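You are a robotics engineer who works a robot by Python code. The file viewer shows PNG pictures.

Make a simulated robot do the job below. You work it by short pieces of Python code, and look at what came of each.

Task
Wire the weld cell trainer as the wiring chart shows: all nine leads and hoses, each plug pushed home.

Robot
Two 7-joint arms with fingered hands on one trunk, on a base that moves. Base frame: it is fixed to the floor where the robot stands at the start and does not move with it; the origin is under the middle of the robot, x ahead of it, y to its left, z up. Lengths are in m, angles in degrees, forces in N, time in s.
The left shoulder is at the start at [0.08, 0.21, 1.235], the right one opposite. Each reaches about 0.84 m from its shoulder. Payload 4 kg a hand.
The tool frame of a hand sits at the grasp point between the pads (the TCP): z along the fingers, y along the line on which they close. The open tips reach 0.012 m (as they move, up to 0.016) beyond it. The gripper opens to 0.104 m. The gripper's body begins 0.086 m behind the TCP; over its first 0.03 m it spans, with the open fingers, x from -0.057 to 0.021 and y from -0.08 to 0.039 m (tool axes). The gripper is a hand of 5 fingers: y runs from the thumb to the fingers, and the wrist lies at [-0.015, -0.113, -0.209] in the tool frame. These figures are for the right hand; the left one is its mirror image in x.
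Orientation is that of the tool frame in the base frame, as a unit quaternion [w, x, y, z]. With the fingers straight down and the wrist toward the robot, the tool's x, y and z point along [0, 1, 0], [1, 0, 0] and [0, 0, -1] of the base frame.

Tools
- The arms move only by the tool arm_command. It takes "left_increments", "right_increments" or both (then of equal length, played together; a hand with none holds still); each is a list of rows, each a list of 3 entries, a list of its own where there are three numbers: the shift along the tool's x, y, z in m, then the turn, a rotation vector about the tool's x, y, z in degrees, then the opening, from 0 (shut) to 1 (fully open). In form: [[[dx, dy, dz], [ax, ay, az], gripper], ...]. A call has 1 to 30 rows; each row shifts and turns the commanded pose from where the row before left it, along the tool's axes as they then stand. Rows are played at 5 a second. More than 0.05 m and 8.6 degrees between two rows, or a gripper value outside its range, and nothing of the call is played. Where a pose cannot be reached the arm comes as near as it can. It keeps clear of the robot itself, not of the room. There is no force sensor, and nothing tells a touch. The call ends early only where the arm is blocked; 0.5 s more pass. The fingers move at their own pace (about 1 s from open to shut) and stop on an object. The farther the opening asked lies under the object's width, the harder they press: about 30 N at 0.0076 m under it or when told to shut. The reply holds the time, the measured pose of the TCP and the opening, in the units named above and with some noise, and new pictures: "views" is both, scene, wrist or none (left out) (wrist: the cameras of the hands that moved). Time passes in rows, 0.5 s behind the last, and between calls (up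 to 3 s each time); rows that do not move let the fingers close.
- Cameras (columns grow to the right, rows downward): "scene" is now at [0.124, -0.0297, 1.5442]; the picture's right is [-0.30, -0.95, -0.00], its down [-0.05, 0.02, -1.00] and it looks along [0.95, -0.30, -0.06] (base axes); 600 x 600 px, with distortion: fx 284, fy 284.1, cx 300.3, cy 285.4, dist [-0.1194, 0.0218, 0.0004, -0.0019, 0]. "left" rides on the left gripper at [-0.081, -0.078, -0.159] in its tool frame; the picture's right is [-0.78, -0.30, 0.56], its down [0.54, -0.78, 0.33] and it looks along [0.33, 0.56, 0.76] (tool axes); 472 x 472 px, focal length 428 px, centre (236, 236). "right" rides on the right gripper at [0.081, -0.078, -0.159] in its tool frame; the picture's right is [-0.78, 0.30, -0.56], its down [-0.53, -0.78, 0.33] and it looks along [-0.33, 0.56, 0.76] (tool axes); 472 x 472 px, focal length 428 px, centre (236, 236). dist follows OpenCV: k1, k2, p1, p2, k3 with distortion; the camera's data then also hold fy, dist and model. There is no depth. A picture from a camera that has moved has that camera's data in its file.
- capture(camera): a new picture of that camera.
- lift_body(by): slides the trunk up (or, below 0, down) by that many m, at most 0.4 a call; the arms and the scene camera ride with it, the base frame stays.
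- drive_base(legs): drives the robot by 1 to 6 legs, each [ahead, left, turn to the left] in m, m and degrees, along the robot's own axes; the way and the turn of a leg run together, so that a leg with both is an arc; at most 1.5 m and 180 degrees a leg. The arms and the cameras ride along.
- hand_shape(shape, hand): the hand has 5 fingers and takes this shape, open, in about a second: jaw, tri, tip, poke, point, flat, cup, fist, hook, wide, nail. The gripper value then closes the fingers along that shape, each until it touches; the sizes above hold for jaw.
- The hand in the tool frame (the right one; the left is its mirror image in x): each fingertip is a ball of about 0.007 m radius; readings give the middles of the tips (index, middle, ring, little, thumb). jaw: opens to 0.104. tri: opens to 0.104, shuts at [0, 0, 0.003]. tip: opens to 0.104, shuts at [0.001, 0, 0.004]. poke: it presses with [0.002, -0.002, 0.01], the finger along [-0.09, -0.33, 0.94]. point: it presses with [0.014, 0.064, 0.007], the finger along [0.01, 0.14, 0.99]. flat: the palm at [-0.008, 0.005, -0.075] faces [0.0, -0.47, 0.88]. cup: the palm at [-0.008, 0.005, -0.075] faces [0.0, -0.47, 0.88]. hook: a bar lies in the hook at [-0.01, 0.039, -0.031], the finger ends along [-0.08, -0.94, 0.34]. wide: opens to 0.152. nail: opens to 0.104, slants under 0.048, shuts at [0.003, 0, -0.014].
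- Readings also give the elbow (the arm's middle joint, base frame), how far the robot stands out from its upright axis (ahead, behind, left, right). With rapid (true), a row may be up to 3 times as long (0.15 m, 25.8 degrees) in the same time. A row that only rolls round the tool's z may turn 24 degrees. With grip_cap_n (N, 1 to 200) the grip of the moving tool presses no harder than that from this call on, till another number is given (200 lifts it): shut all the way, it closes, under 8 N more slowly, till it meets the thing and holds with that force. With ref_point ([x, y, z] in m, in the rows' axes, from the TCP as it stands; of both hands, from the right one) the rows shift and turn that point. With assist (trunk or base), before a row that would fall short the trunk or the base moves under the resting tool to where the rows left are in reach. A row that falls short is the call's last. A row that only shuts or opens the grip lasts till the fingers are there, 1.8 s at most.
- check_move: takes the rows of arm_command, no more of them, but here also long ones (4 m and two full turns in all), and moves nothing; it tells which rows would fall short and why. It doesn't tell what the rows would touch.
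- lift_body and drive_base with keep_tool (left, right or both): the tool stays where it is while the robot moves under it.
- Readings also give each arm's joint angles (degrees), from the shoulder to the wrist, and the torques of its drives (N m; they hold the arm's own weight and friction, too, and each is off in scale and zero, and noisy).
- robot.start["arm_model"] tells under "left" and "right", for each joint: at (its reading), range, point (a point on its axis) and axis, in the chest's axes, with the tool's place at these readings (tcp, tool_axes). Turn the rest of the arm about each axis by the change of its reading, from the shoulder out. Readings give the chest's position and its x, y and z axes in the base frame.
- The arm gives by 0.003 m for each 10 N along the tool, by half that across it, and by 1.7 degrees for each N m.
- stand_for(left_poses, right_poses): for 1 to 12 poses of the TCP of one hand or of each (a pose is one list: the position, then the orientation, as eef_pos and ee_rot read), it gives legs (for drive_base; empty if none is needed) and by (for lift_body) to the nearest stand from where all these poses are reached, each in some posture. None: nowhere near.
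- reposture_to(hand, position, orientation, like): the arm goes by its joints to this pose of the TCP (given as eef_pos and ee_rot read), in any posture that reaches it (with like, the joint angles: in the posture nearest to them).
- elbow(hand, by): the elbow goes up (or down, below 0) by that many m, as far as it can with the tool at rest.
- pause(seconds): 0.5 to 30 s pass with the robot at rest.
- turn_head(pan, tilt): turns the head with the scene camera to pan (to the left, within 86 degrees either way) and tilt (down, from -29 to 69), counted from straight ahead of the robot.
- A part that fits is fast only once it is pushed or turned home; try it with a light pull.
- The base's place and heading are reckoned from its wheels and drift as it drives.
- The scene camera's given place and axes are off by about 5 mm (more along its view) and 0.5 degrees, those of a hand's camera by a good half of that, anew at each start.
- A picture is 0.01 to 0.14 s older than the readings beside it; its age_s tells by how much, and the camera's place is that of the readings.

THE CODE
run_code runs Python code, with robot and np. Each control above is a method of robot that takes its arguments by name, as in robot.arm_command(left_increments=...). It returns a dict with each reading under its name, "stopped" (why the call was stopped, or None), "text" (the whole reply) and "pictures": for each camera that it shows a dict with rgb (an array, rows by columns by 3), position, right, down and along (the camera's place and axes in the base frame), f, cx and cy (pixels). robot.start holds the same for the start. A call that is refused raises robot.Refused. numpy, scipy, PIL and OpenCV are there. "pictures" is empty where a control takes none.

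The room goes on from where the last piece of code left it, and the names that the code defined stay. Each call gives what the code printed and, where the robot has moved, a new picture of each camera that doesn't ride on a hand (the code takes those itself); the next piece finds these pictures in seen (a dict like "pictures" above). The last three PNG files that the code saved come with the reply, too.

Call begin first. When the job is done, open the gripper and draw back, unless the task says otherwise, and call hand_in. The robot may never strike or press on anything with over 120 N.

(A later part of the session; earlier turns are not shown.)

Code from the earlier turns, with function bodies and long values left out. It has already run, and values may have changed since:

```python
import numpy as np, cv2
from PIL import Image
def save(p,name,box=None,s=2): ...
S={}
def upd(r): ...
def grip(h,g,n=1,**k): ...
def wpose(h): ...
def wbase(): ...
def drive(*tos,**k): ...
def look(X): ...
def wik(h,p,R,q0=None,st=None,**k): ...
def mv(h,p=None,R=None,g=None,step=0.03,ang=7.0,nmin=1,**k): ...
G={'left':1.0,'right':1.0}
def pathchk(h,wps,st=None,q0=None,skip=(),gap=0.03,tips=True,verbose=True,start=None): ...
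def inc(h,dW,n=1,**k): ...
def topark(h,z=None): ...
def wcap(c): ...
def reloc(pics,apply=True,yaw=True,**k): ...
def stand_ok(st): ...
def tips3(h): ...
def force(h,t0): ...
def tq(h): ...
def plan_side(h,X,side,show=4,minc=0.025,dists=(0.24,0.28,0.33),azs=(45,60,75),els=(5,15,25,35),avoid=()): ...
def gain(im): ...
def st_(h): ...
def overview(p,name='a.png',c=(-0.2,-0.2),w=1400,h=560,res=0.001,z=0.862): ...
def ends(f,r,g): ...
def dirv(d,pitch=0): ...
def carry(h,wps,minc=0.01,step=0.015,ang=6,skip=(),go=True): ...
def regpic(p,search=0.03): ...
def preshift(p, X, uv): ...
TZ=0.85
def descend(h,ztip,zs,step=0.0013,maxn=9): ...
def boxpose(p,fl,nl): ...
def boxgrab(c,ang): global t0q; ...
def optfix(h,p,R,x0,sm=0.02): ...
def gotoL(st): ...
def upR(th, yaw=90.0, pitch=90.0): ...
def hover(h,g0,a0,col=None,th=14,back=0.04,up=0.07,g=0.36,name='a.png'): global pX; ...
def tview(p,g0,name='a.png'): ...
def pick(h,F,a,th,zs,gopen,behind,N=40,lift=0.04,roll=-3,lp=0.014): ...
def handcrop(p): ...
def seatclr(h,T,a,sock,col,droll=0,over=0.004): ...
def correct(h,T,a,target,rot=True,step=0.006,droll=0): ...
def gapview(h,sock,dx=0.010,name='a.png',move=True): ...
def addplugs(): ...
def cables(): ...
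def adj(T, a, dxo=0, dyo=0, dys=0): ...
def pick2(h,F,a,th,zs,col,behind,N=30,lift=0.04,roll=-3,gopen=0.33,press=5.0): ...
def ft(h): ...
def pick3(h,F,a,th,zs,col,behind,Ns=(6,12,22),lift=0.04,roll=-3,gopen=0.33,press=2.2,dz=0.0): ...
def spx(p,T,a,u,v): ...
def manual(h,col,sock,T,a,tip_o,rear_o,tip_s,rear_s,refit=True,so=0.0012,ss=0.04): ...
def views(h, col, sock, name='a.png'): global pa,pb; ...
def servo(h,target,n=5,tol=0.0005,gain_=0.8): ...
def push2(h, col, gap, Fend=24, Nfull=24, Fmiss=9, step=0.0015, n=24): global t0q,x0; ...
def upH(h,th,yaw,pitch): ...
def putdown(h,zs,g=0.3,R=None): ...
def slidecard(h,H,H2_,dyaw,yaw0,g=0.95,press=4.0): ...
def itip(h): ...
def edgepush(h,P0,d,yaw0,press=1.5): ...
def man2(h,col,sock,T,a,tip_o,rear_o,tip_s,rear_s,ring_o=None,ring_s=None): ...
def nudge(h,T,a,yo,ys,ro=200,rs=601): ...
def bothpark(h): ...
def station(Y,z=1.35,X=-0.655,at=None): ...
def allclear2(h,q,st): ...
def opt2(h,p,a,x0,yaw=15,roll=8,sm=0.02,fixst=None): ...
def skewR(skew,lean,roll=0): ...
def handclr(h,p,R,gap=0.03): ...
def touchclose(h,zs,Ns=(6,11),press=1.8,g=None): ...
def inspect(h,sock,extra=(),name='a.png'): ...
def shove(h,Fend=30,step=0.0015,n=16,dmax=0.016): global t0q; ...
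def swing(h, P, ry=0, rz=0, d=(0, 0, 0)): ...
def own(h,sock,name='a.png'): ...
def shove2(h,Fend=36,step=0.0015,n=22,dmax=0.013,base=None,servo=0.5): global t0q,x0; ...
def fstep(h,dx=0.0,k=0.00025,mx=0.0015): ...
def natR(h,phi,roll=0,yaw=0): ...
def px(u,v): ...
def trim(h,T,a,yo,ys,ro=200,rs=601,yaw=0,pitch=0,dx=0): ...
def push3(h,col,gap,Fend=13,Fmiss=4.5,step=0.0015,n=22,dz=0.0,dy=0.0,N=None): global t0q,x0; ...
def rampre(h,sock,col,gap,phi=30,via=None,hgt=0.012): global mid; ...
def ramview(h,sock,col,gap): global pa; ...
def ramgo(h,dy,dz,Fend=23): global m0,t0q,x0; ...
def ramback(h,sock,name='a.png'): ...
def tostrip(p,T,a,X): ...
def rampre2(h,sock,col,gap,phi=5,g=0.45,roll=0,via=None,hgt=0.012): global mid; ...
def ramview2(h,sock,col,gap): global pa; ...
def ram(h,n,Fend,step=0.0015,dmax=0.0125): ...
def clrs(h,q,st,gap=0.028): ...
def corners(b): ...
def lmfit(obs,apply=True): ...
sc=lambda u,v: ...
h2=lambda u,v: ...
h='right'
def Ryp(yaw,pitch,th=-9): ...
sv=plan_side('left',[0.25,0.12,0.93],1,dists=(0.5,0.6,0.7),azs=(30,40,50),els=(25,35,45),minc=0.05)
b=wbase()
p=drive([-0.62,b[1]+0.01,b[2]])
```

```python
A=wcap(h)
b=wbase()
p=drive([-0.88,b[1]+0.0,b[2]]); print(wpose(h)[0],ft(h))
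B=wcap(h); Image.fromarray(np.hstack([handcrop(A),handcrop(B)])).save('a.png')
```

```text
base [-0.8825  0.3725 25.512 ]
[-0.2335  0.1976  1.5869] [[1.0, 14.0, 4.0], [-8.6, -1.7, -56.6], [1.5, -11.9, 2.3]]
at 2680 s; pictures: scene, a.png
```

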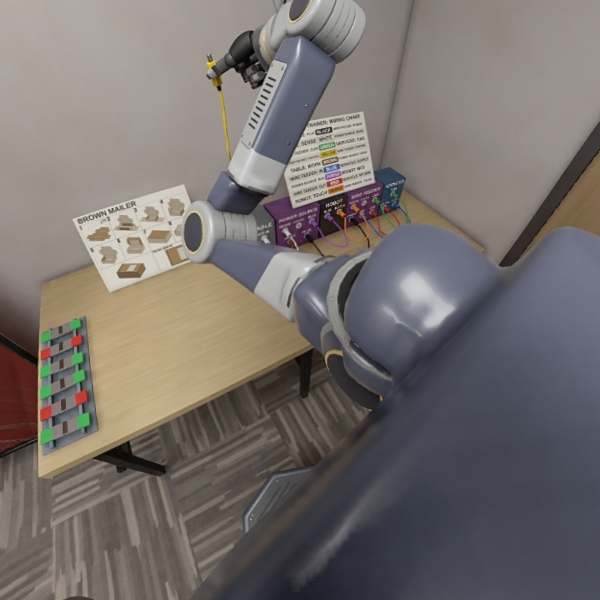

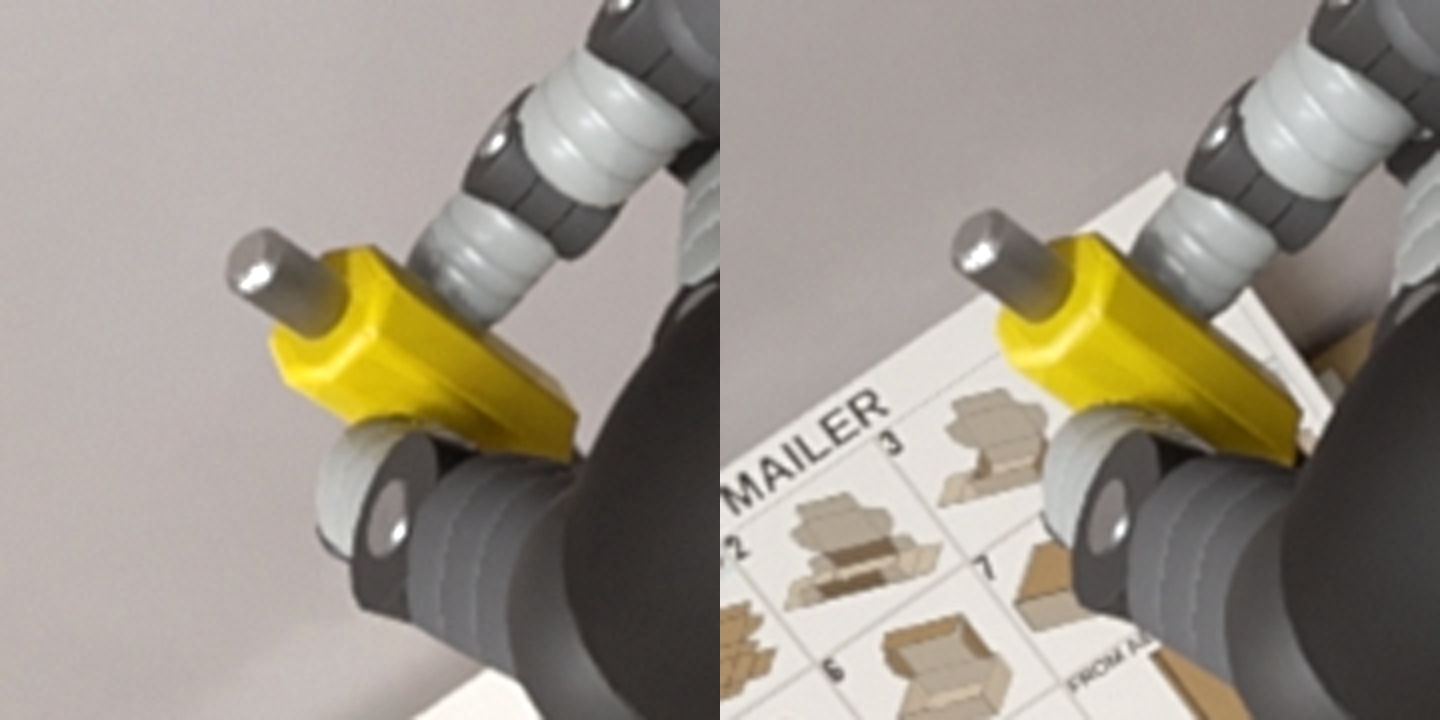

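```python
carry(h,[([-0.26,0.197,1.57],Ryp(30,72))],skip=('table',),step=0.008,ang=3)
p=drive([-0.86,0.37,0],keep_tool='right'); print(wpose(h)[0],ft(h),S[h+'_joint angles'])
p=look([-0.05,-0.15,0.93]); save(p['rgb'],'a.png') if False else None
```

```text
path right err 0.0 clear (0.317, 'other', 40) margin 5 q [   7.   76.   21.  112.  -30. -109.   50.]
end err [ 0.9 -1.2 -1. ] 0.3 width 0.0131 [7.6, 76.4, 21.4, 113.0, -29.1, -109.4, 49.3]
base [-0.8595  0.3707 -0.588 ]
[-0.2596  0.1904  1.5684] [[2.0, 12.0, 3.9], [-8.6, -1.7, -56.6], [1.2, -13.9, 2.8]] [-18.1, 72.7, 11.2, 101.5, -27.4, -101.0, 65.8]
at 2693 s; pictures: scene
```

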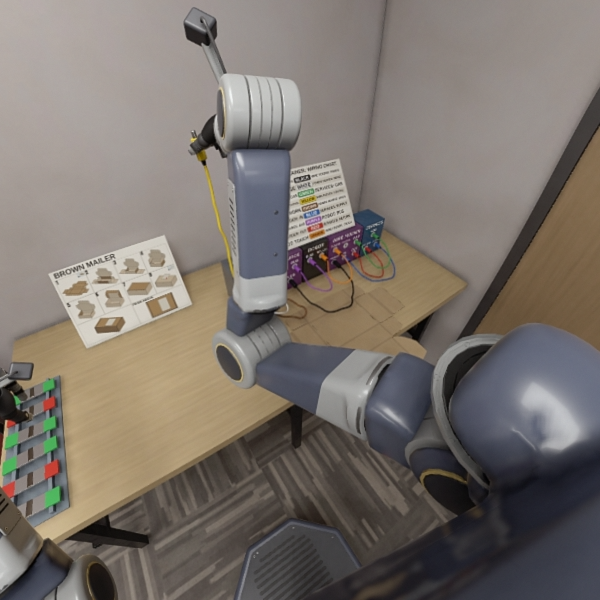

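```python
A=wcap(h); Image.fromarray(np.hstack([handcrop(B),handcrop(A)])).save('a.png'); print(S[h+'_grip_width'],ft(h))
```

```text
0.0101 [[2.0, 12.0, 3.9], [-8.6, -1.7, -56.6], [1.2, -13.9, 2.8]]
at 2697 s; pictures: a.png
```

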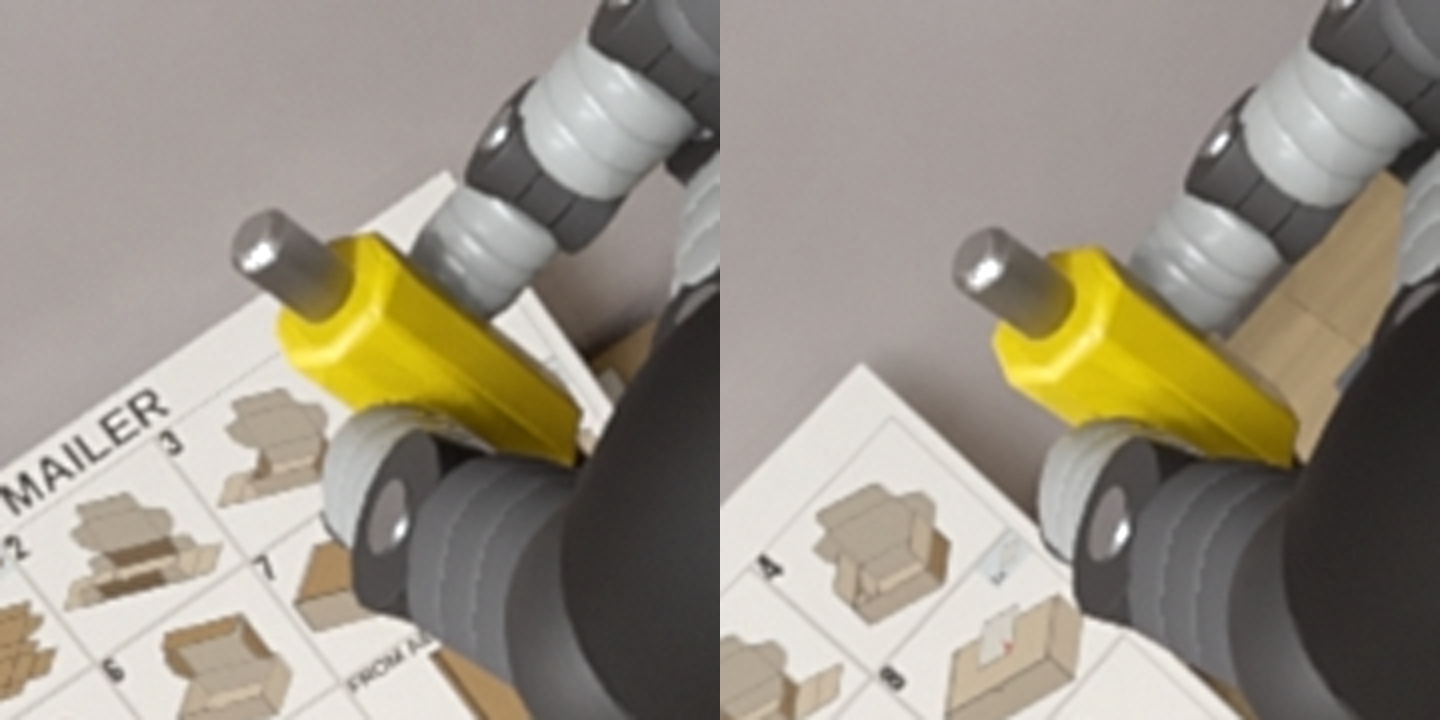

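```python
carry(h,[([-0.285,0.0,1.56],Ryp(5,70))],skip=('table',),step=0.008,ang=3)
upd(robot.pause(seconds=2))
p=look([-0.15,-0.1,0.95]); reloc([p]); print(wbase(),wpose(h)[0])
overview(p,c=(-0.25,-0.2),w=1000,h=700,z=0.853)
```

```text
path right err 0.0 clear (0.244, 'other', 46) margin 14 q [ -2.  73.  15. 100. -36. -99.  63.]
end err [-0.7 -2.3 -1.1] 0.2 width 0.0119 [-2.7, 73.0, 15.5, 101.2, -36.4, -98.8, 62.9]
reloc n 5 d [ 3.1 -0.5 -0. ] yaw -0.33 rms px 0.89
[-0.8679  0.366  -0.1552] [-0.292  -0.0029  1.559 ]
at 2710 s; pictures: scene, a.png
```

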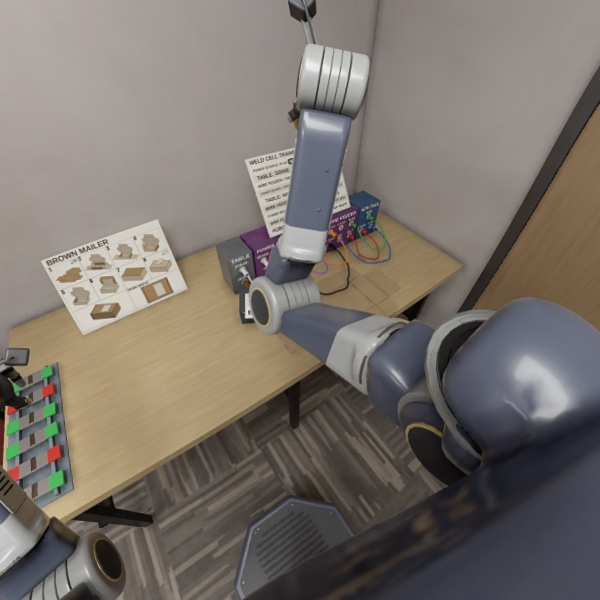

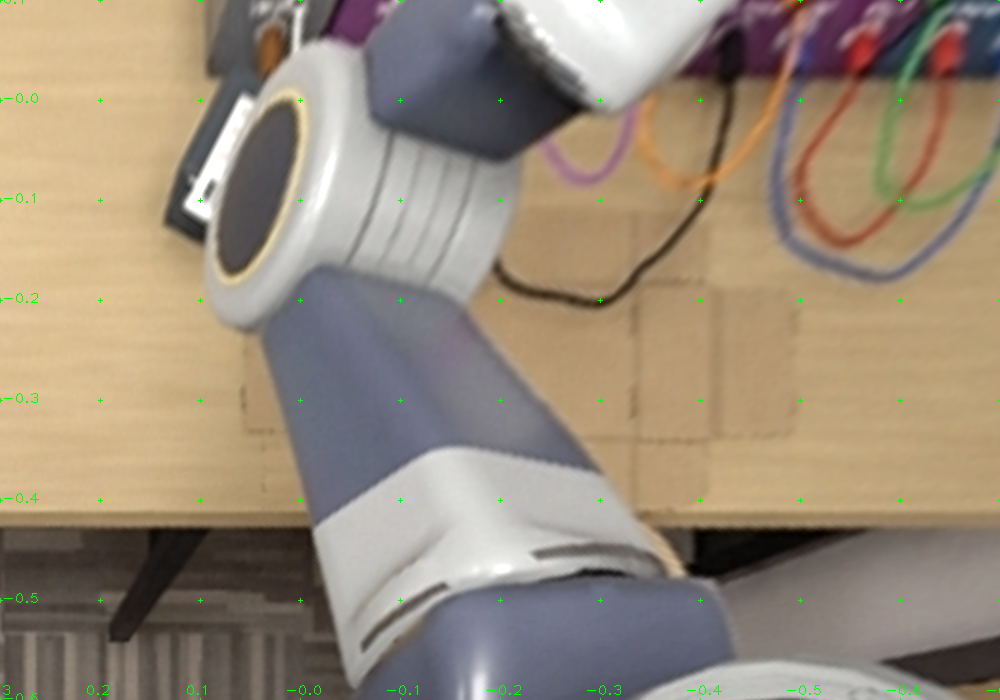

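```python
p=drive([-0.85,0.03,0],keep_tool='right'); print(wpose(h)[0],ft(h),S[h+'_joint angles'])
upd(robot.pause(seconds=2))
p=look([-0.2,-0.1,0.95]); reloc([p]); print(wbase(),wpose(h)[0])
overview(p,c=(-0.25,-0.2),w=1000,h=700,z=0.853)
```

```text
base [-0.8476  0.0319  0.2448]
[-0.2907  0.0031  1.56  ] [[-0.6, 12.9, 4.2], [-8.6, -1.7, -56.6], [0.5, -12.3, 3.0]] [-38.5, 75.3, -9.5, 81.1, -63.2, -112.8, 99.3]
reloc n 10 d [ 1.7  1.7 -0.2] yaw 0.42 rms px 0.1
[-0.8462  0.0367 -0.1781] [-0.2896  0.004   1.56  ]
at 2725 s; pictures: scene, a.png
```

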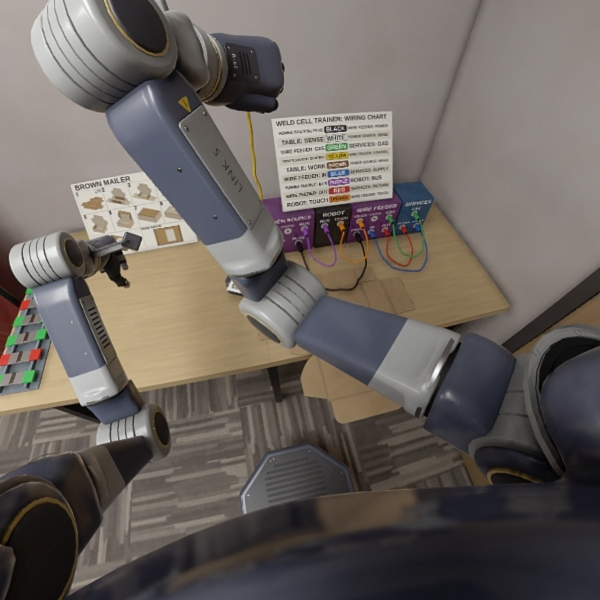

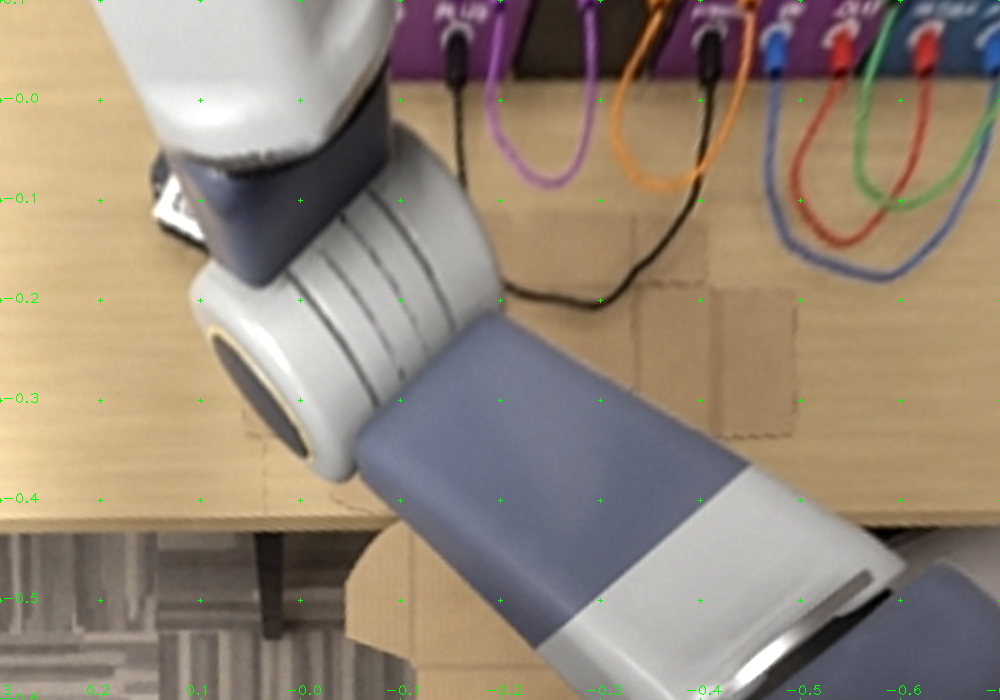

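```python
WL=[([-0.285,-0.01,1.49],Ryp(5,70)),([-0.29,-0.07,1.45],Ryp(0,68)),([-0.30,-0.14,1.37],Ryp(-15,62)),([-0.315,-0.25,1.22],Ryp(-30,50)),([-0.315,-0.35,1.07],Ryp(-40,35)),([-0.29,-0.41,0.95],Ryp(-35,15)),([-0.26,-0.435,0.875],Ryp(-30,0))]
for i in range(1,len(WL)+1): e,w,q=pathchk(h,WL[:i],skip=('table','card'),start=wpose(h))
sv=plan_side('left',[-0.30,-0.02,0.89],1,dists=(0.35,0.42),azs=(70,85,100),els=(20,30,40),minc=0.05)
```

```text
path right err 0.0 clear (0.159, 'other', 37) margin 3 q [ -37.   62.   -9.   89.  -62. -110.  104.]
path right err 0.0 clear (0.159, 'other', 37) margin 3 q [ -32.   55.   -7.   96.  -63. -110.  102.]
path right err 0.0 clear (0.149, 'other', 25) margin 2 q [ -28.   46.   -4.   94.  -67. -113.  110.]
path right err 0.0 clear (0.149, 'other', 25) margin 2 q [ -19.   32.    6.   88.  -61. -108.  121.]
path right err 0.0 clear (0.149, 'other', 25) margin 2 q [ -6.  34.  15.  62. -53. -95. 127.]
path right err 0.0098 clear (0.149, 'other', 25) margin 1 q [ 13.  58.  16.   3. -53. -74. 128.]
path right err 0.0942 clear (0.149, 'other', 25) margin 1 q [ 16.  55.  17.   3. -52. -68. 114.]
5.27 (0.35, 70, 20, -160) [-14.  -1.  25.  65.  74. -70.  82.] (0.082, 'table', 6)
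5.44 (0.35, 70, 20, 80) [  17.   31.   -8.   36.   77.  -77. -155.] (0.107, 'label', 1)
5.5 (0.35, 70, 30, -140) [ -9.  -3.  16.  74.  65. -66.  73.] (0.091, 'table', 7)
5.53 (0.35, 70, 40, -60) [  8.  14.  10.  54.  54. -72. -12.] (0.07, 'table', 12)
at 2725 s; pictures: none, as the robot has not moved
```

```python
b=wbase(); z0=S['chest position'][2]
W1=[([-0.285,0.0,1.52],Ryp(30,72)),([-0.285,-0.01,1.49],Ryp(35,72)),([-0.29,-0.07,1.45],Ryp(30,70)),([-0.30,-0.14,1.37],Ryp(20,65)),([-0.315,-0.22,1.27],Ryp(5,56))]
for i in range(1,len(W1)+1): e,w,q=pathchk(h,W1[:i],skip=('table','card'),start=wpose(h))
for st in ([b[0],b[1],0,1.3],[-0.78,0.03,0,1.3],[-0.78,0.0,0,1.3]):
    q1,e=wik(h,np.array(W1[-1][0]),W1[-1][1],q,st); print(st,q1.round(0),e,stand_ok(st))
    W2=[([-0.315,-0.35,1.07],Ryp(-20,35)),([-0.29,-0.41,0.95],Ryp(-30,15)),([-0.26,-0.435,0.875],Ryp(-30,0))]
    for i in range(1,len(W2)+1): pathchk(h,W2[:i],st=st,q0=q1,skip=('table','card'))
```

```text
path right err 0.0 clear (0.175, 'other', 35) margin 5 q [ -34.   62.   -1.  103.  -41. -101.   84.]
path right err 0.0 clear (0.175, 'other', 35) margin 5 q [-31.  55.   2. 109. -33. -97.  81.]
path right err 0.0 clear (0.175, 'other', 35) margin 5 q [-27.  47.   4. 115. -33. -96.  79.]
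path right err 0.0 clear (0.175, 'other', 35) margin 5 q [-24.  33.   7. 119. -37. -92.  83.]
path right err 0.0 clear (0.175, 'other', 35) margin 5 q [-20.  21.  11. 114. -43. -88.  92.]
[np.float64(-0.8461672255216386), np.float64(0.03668432903983933), 0, 1.3] [ -17.   54.    7.  113.  -51. -110.   69.] 0.00017316951034183236 0.203
path right err 0.0 clear (0.271, 'pl_R_TOUCH', 2) margin 5 q [  -8.   39.   18.   91.  -54. -102.   87.]
path right err 0.0001 clear (0.184, 'pl_F_TOUCH', 21) margin 5 q [  4.  52.  22.  48. -55. -97.  97.]
path right err 0.0315 clear (0.106, 'pl_F_TOUCH', 21) margin 1 q [ 16.  68.  23.   3. -56. -86. 106.]
[-0.78, 0.03, 0, 1.3] [ -30.   54.   15.  125.  -64. -112.   57.] 7.049890831624596e-05 0.137
path right err 0.0 clear (0.271, 'pl_R_TOUCH', 2) margin 4 q [ -21.   32.   32.  106.  -59. -102.   79.]
path right err 0.0 clear (0.184, 'pl_F_TOUCH', 21) margin 4 q [ -7.  42.  37.  70. -62. -97.  86.]
path right err 0.0002 clear (0.072, 'pl_F_TOUCH', 21) margin 4 q [ 10.  58.  36.  25. -66. -91.  96.]
[-0.78, 0.0, 0, 1.3] [ -36.   53.   13.  123.  -69. -112.   61.] 0.0001076206986338268 0.139
path right err 0.0 clear (0.271, 'pl_R_TOUCH', 2) margin 4 q [ -26.   32.   32.  107.  -62. -104.   82.]
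path right err 0.0 clear (0.184, 'pl_F_TOUCH', 21) margin 4 q [ -12.   41.   38.   72.  -62. -100.   88.]
path right err 0.0001 clear (0.072, 'pl_F_TOUCH', 21) margin 4 q [  5.  55.  38.  30. -66. -94.  96.]
at 2725 s; pictures: none, as the robot has not moved
```

```python
carry(h,W1[:1],skip=('table','card'),step=0.008,ang=3)
sv=plan_side('left',[-0.30,-0.03,0.89],1,dists=(0.42,0.5),azs=(70,85),els=(20,30),minc=0.05)
mv('left',sv[0][4],sv[0][5],g=0.3,step=0.025,ang=6)
upd(robot.pause(seconds=2))
p=wcap('left'); Image.fromarray(gain(cv2.resize(p['rgb'],(944,944),interpolation=cv2.INTER_CUBIC))).save('a.png'); print(ft(h),S['chest position'])
```

```text
path right err 0.0 clear (0.175, 'other', 35) margin 5 q [ -34.   62.   -1.  103.  -41. -101.   84.]
end err [ 0.4 -2.8 -1.5] 0.2 width 0.0111 [-39.5, 62.4, 5.5, 103.5, -45.8, -97.9, 80.1]
5.77 (0.42, 70, 20, -140) [  2.  -2.  25.  64.  71. -83.  56.] (0.087, 'table', 6)
5.96 (0.42, 70, 30, -100) [  9.   2.  19.  65.  61. -82.  21.] (0.083, 'table', 12)
5.97 (0.42, 70, 20, -160) [ -7.  -4.  29.  72.  71. -81.  84.] (0.109, 'table', 6)
5.99 (0.42, 70, 30, -40) [ 21.  24.  13.  35.  57. -83. -48.] (0.073, 'table', 10)
[[-0.6, 12.9, 4.2], [-8.6, -1.7, -56.6], [0.2, -13.1, 3.1]] [1.2714, -1.1957, 1.4634]
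at 2736 s; pictures: scene, a.png
```

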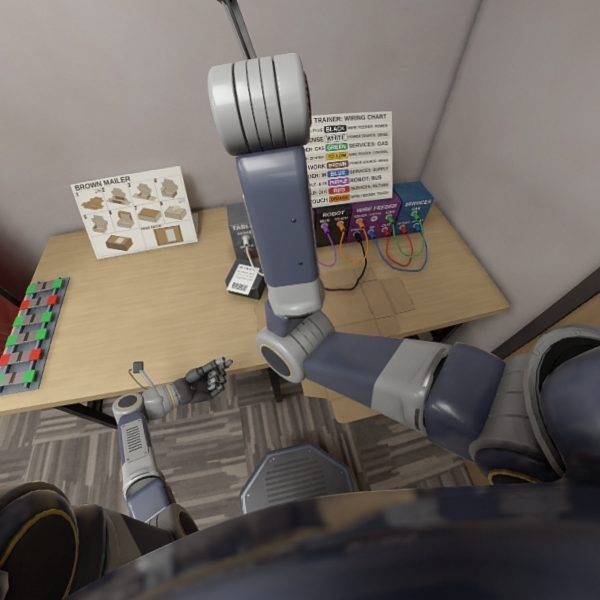

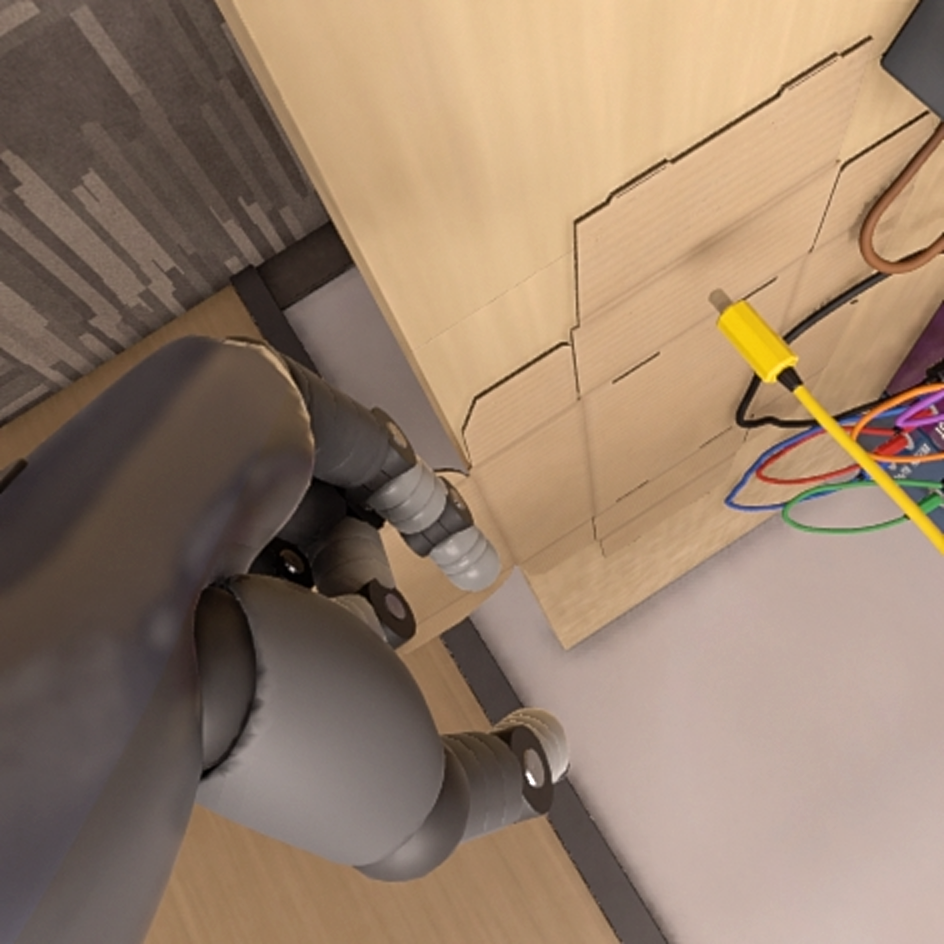

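```python
carry(h,[([-0.285,-0.005,1.485],Ryp(35,72)),([-0.287,-0.07,1.465],Ryp(30,70)),([-0.29,-0.12,1.42],Ryp(25,68)),([-0.30,-0.16,1.36],Ryp(20,65))],skip=('table','card'),step=0.008,ang=3)
p=wcap('left'); Image.fromarray(gain(cv2.resize(p['rgb'],(944,944),interpolation=cv2.INTER_CUBIC))).save('a.png'); print(ft(h),S['chest position'])
```

```text
path right err 0.0 clear (0.22, 'other', 46) margin 20 q [-29.  32.  18. 120. -36. -87.  78.]
end err [0.2 1.1 0.9] 0.4 width 0.0112 [-29.5, 31.6, 18.5, 120.3, -35.6, -87.0, 77.8]
[[-0.6, 12.9, 4.2], [-8.6, -1.7, -56.6], [0.2, -13.1, 3.1]] [1.2724, -1.195, 1.4634]
at 2744 s; pictures: scene, a.png
```

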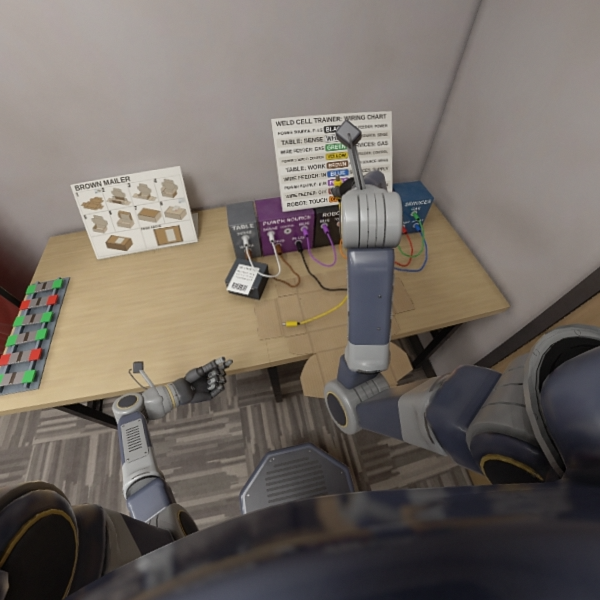

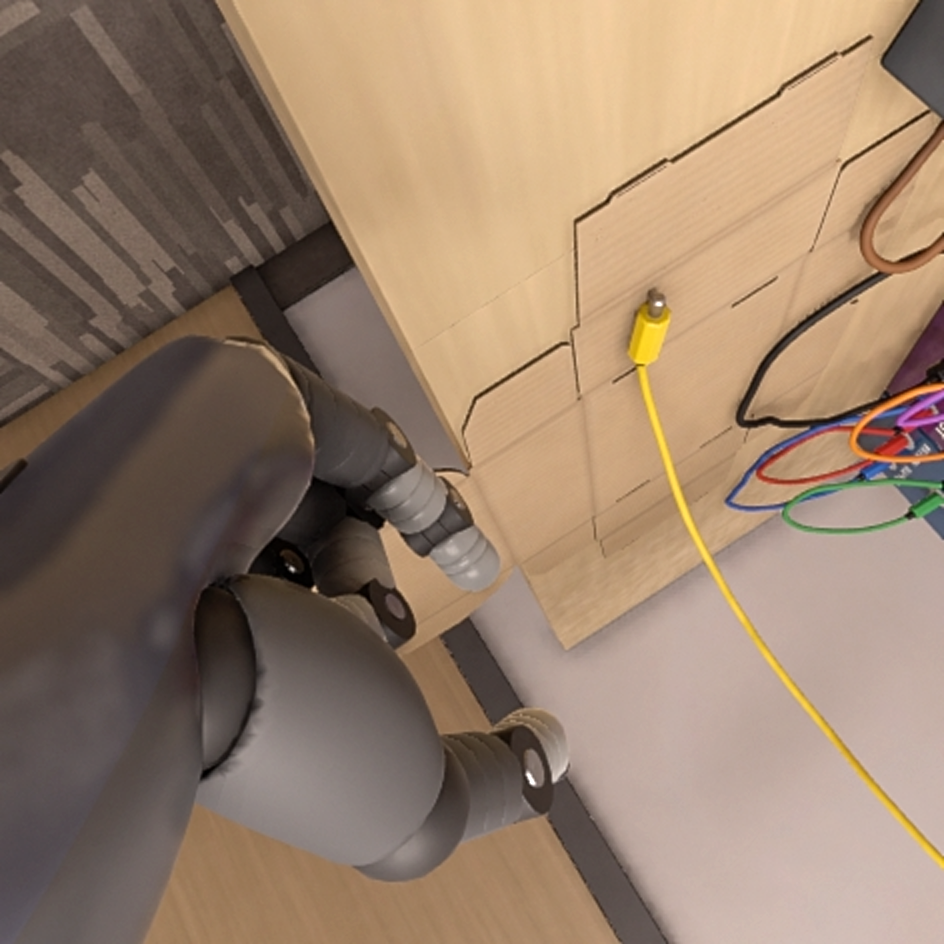

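```python
inc('left',[0,0,0.08],3); topark('left')
carry(h,[([-0.305,-0.27,1.25],Ryp(0,55))],skip=('table','card'),step=0.008,ang=3)
upd(robot.lift_body(by=-0.08,keep_tool='right'))
p=drive([-0.78,0.0,0],keep_tool='right'); print(wpose(h)[0],ft(h),S[h+'_joint angles'])
carry(h,[([-0.31,-0.37,1.10],Ryp(-20,38))],skip=('table','card'),step=0.008,ang=3)
upd(robot.lift_body(by=-0.08,keep_tool='right')); print(S['chest position'],wpose(h)[0],wpose('left')[0])
p=look([-0.2,-0.2,0.9]); reloc([p]); print(wbase(),wpose(h)[0])
overview(p,c=(-0.25,-0.2),w=1000,h=700,z=0.858)
```

```text
path left err 0.0 clear (0.172, 'table', 7) margin 8 q [ 12.  30.  -2. 105.   1. -92.   1.]
path right err 0.0 clear (0.266, 'other', 46) margin 27 q [-24.  22.  25. 110. -44. -82.  90.]
end err [ 0.4 -0.1 -1.6] 0.4 width 0.011 [-24.4, 21.7, 24.4, 110.3, -43.9, -82.0, 90.1]
base [-0.7813 -0.0022 -0.3781]
[-0.3042 -0.2706  1.2482] [[-0.6, 12.9, 4.2], [-8.6, -1.7, -56.6], [0.1, -13.1, 3.0]] [-30.3, 28.3, 18.7, 125.3, -54.1, -101.1, 80.0]
path right err 0.0 clear (0.272, 'other', 46) margin 15 q [-22.  22.  29. 103. -53. -96.  93.]
end err [-0.6  1.3  1.1] 0.4 width 0.011 [-21.5, 21.5, 28.5, 104.1, -52.5, -97.1, 92.9]
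[1.3434, -1.1706, 1.308] [-0.3115 -0.37    1.1022] [-0.2372  0.2709  1.0656]
reloc n 5 d [ 0.  -0.4 -0.1] yaw -0.07 rms px 0.05
[-0.7819 -0.0026 -0.3049] [-0.3112 -0.37    1.1017]
at 2767 s; pictures: scene, a.png
```

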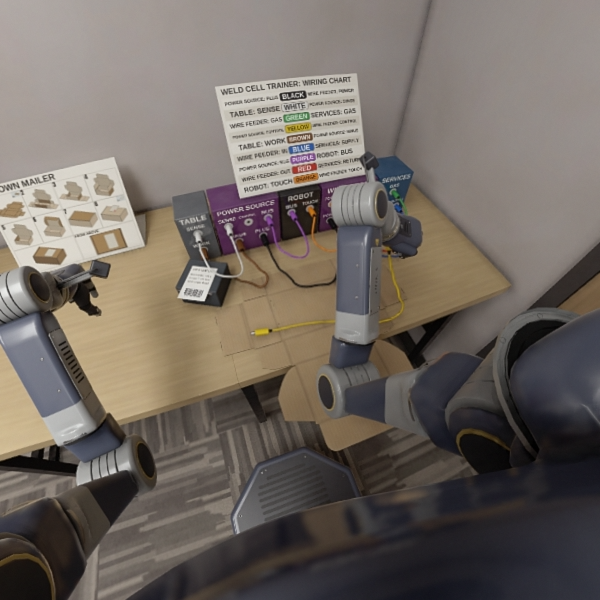

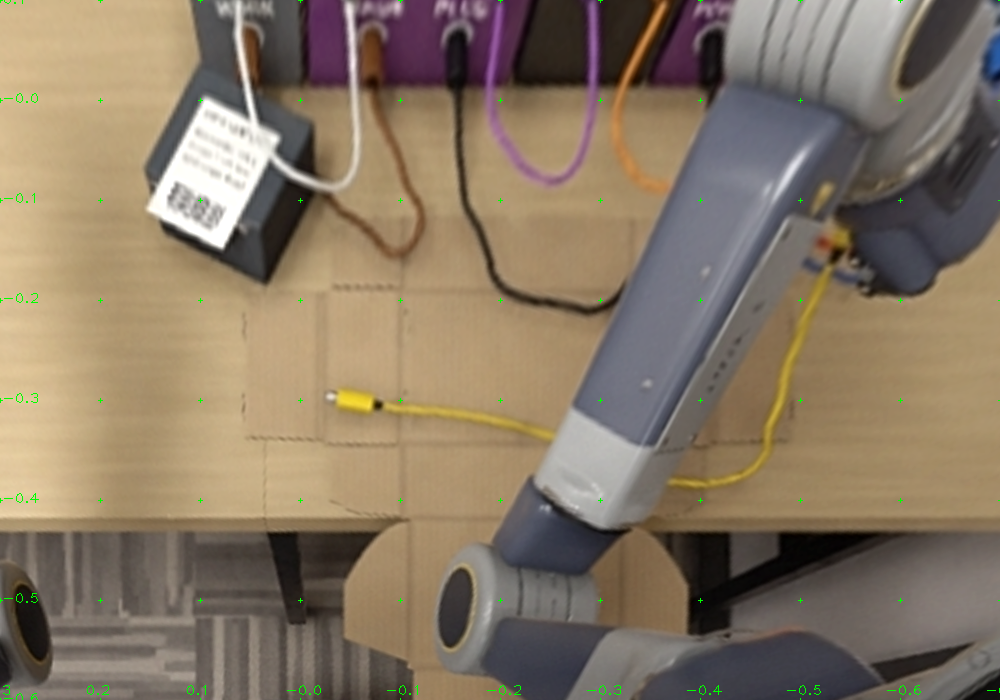

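```python
carry(h,[([-0.28,-0.40,1.06],Ryp(-22,33))],skip=('table','card'),step=0.008,ang=3)
p=drive([-0.76,-0.14,0],keep_tool='right')
carry(h,[([-0.25,-0.49,0.98],Ryp(-25,18)),([-0.24,-0.535,0.90],Ryp(-25,0))],skip=('table','card'),step=0.008,ang=3)
A=wcap(h); g0=np.array([-0.24,-0.535,0.895]); tview(A,g0,'b.png')
p=look([-0.2,-0.35,0.9]); reloc([p]); print(wbase(),wpose(h)[0])
overview(p,c=(-0.25,-0.3),w=1000,h=700,z=0.858)
```

```text
path right err 0.0 clear (0.234, 'pl_F_TOUCH', 2) margin 12 q [-14.  37.  28.  94. -58. -99.  83.]
end err [-0.2 -0.2  0. ] 0.3 width 0.0104 [-14.0, 36.2, 28.2, 94.4, -58.0, -99.3, 83.6]
base [-0.7606 -0.1397 -0.1049]
path right err 0.0001 clear (0.073, 'pl_F_GAS', 21) margin 2 q [ -1.  51.  31.  41. -60. -99.  91.]
end err [ 0.4 -1.  -1. ] 0.6 width 0.0104 [-4.6, 51.6, 40.6, 42.8, -67.2, -96.3, 89.2]
reloc n 7 d [ 0.1  1.6 -0.1] yaw -0.07 rms px 0.08
[-0.761  -0.1422 -0.0345] [-0.2397 -0.5379  0.8993]
at 2779 s; pictures: scene, b.png, a.png
```

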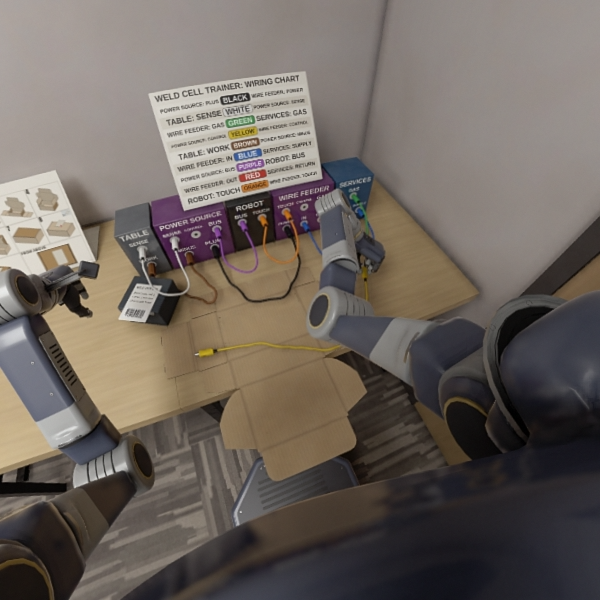

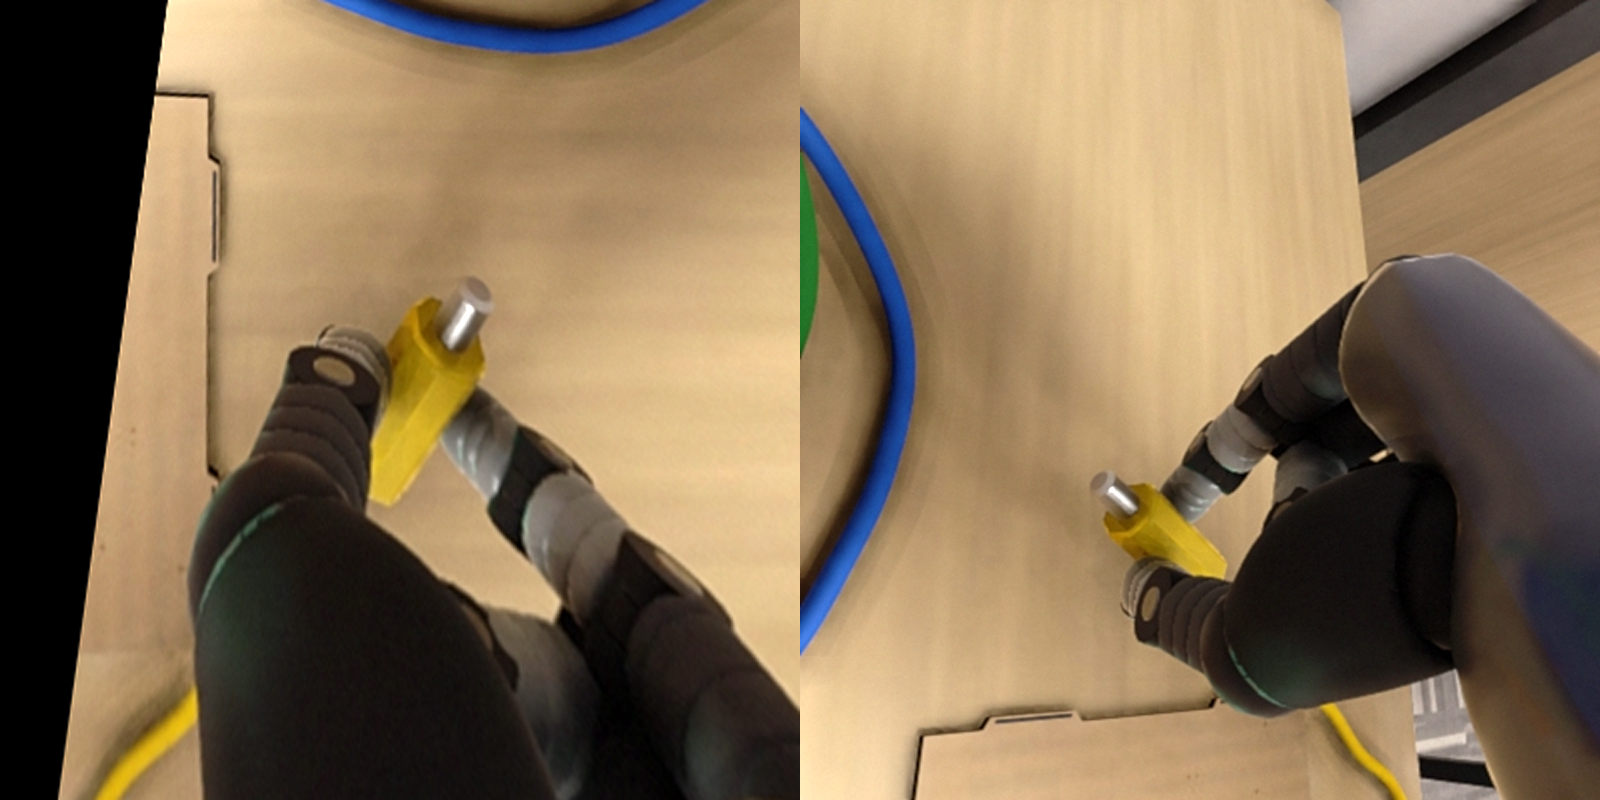

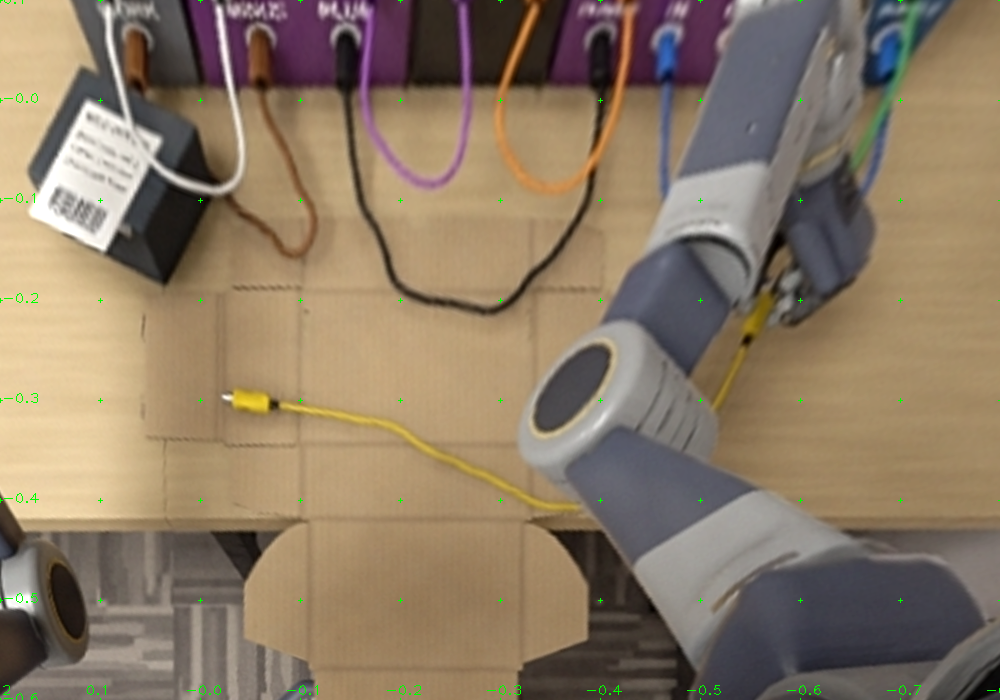

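```python
carry(h,[([-0.228,-0.555,0.875],Ryp(-25,0))],skip=('table','card'),step=0.008,ang=3)
t0=tq(h); p_,R_=wpose(h); z=tips3(h)[[0,2],2].min()
mv(h,p_+[0,0,TZ+0.0105-z],R_,step=0.004); print(force(h,t0).round(1),tips3(h)[:,2])
grip(h,0.0,grip_cap_n=3); G[h]=0.22; grip(h,0.22); upd(robot.pause(seconds=0.5)); G[h]=0.3; grip(h,0.3)
A=wcap(h); g0=np.array([-0.228,-0.555,TZ+0.0083]); tview(A,g0,'b.png')
inc(h,[0,0,0.05],5)
A=wcap(h); tview(A,g0,'a.png')
```

```text
path right err 0.0002 clear (0.046, 'pl_F_GAS', 21) margin 22 q [  2.  56.  40.  28. -69. -91.  95.]
end err [1.5 0.2 0.9] 0.4 width 0.0123 [1.6, 55.1, 39.6, 29.8, -68.2, -91.7, 94.4]
[-0.3  0.1 -0.1] [0.8604 0.9223 0.8621]
at 2786 s; pictures: scene, b.png, a.png
```

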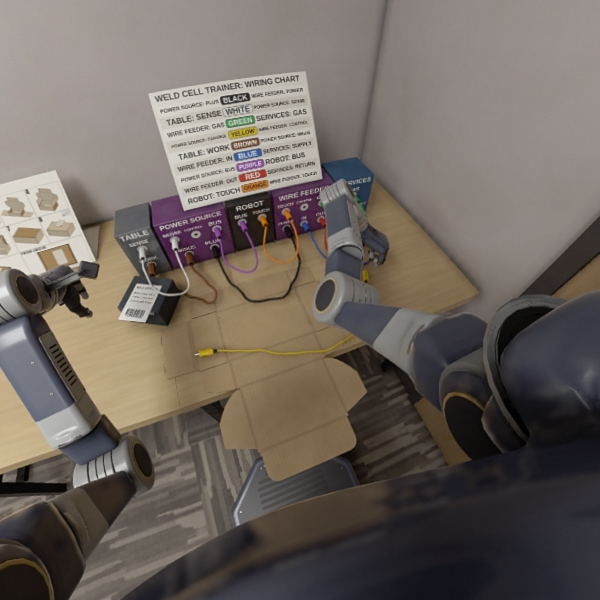

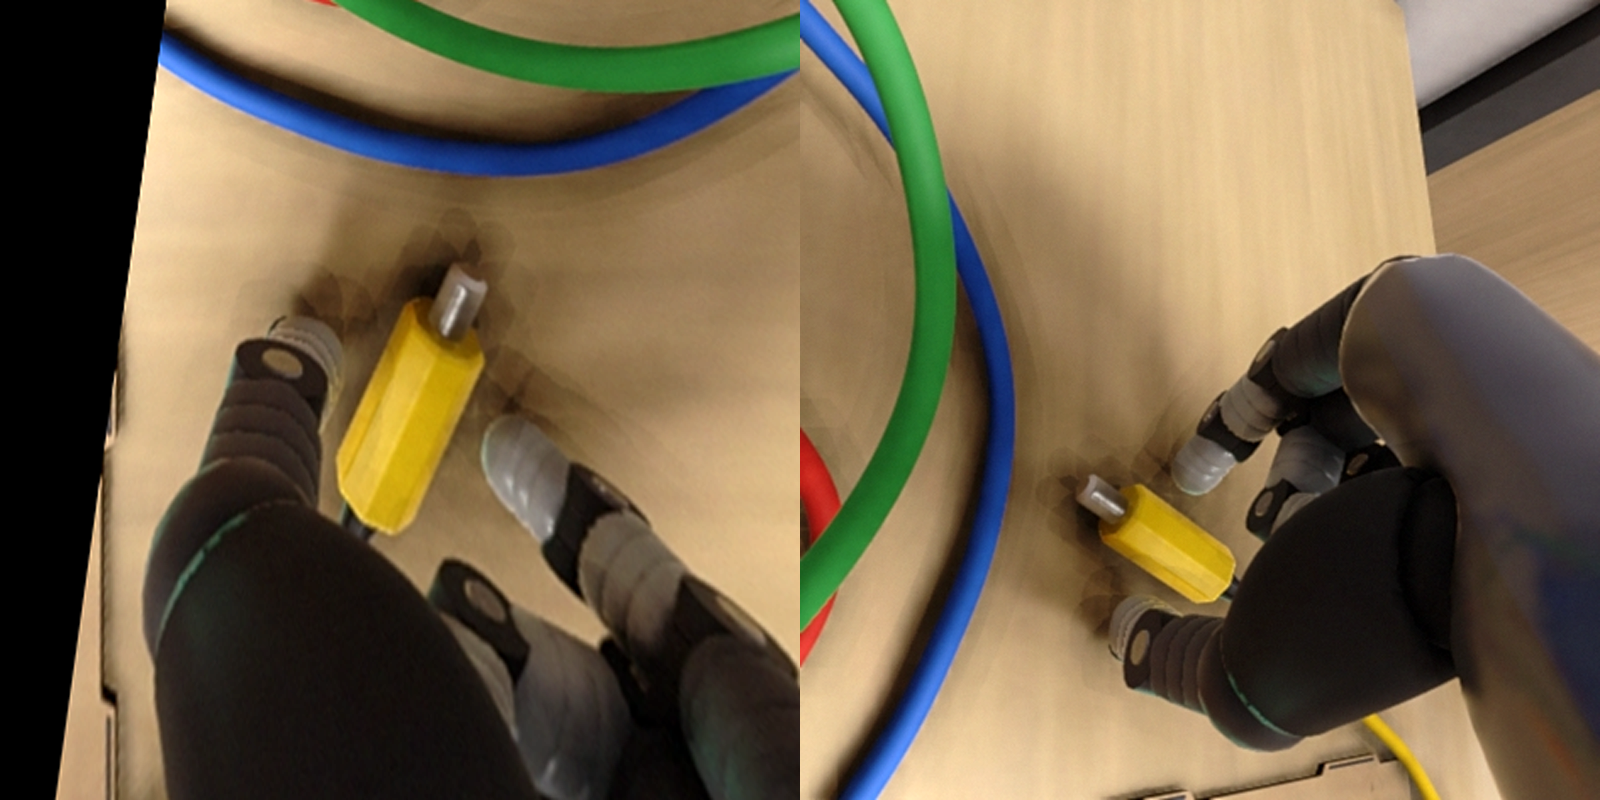

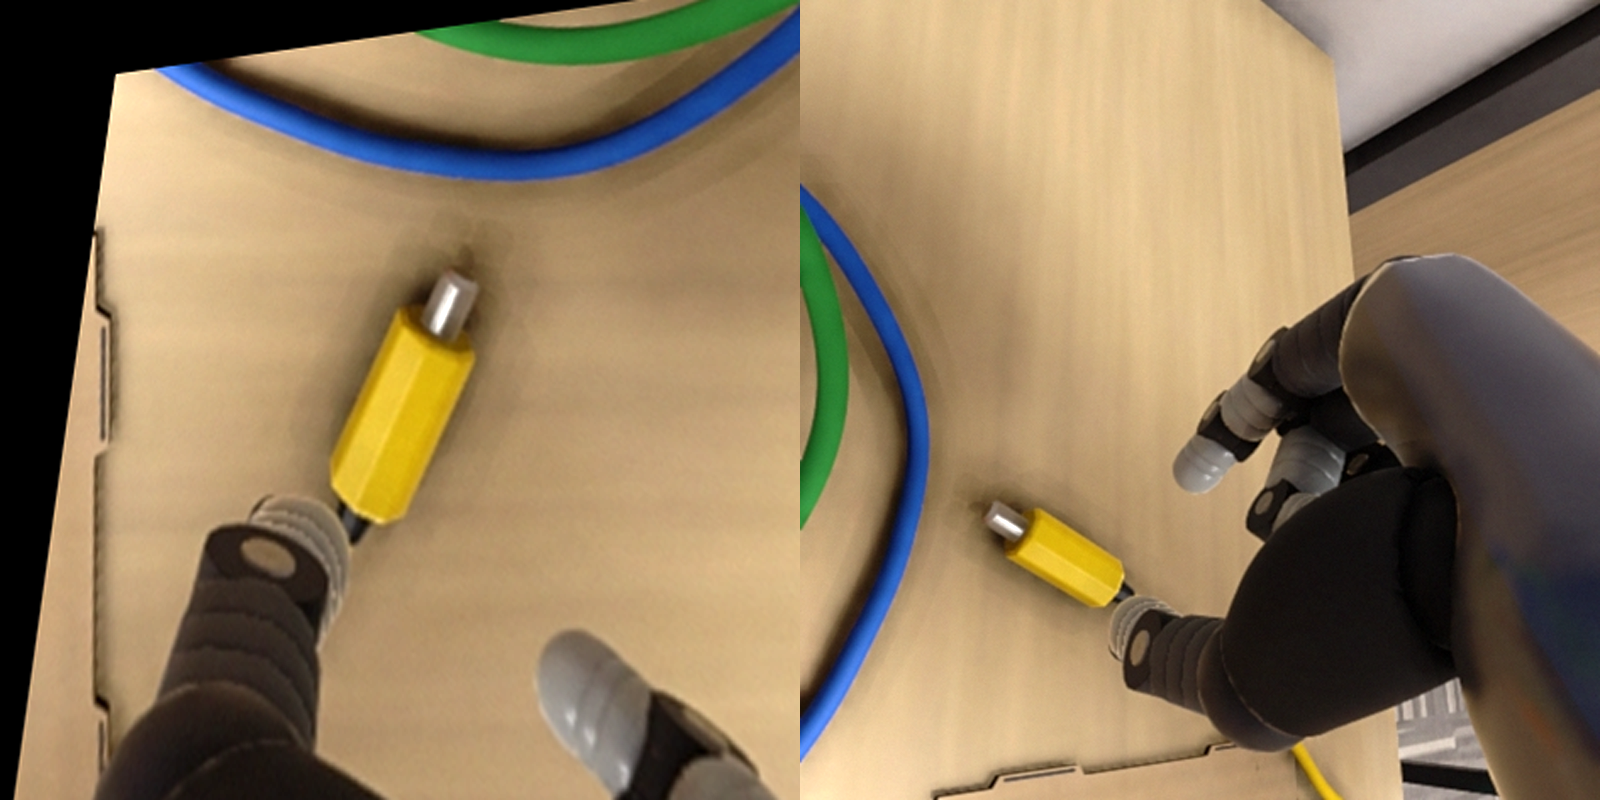

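```python
inc(h,[-0.03,0,0.05],3)
upd(robot.lift_body(by=float(1.35-S['chest position'][2])))
p=drive([-0.657,-0.16,0],keep_tool='right')
p=look([0,-0.3,0.93]); reloc([p]); print(wbase(),stand_ok(wbase()),S[h+'_joint angles'],wpose('left')[0])
g0=np.array([-0.228,-0.555,TZ+0.0083])
hover(h,g0,dirv(-23),th=18,g=0.33)
print(S[h+'_joint angles'])
```

```text
base [-0.6564 -0.1595  0.1655]
reloc n 9 d [-1.6  1.4 -0.1] yaw 0.13 rms px 0.08
[-0.6544 -0.1593  0.0338] 0.054 [-16.2, 34.6, 43.2, 86.0, -65.2, -110.0, 66.4] [-0.1123  0.1174  1.1098]
path right err 0.0001 clear (0.064, 'table', 1) margin 9 q [-38.   3.  47.  98. -42. -92. 105.]
[-37.6, 2.6, 46.0, 98.9, -42.2, -92.9, 105.6]
at 2794 s; pictures: scene, a.png
```

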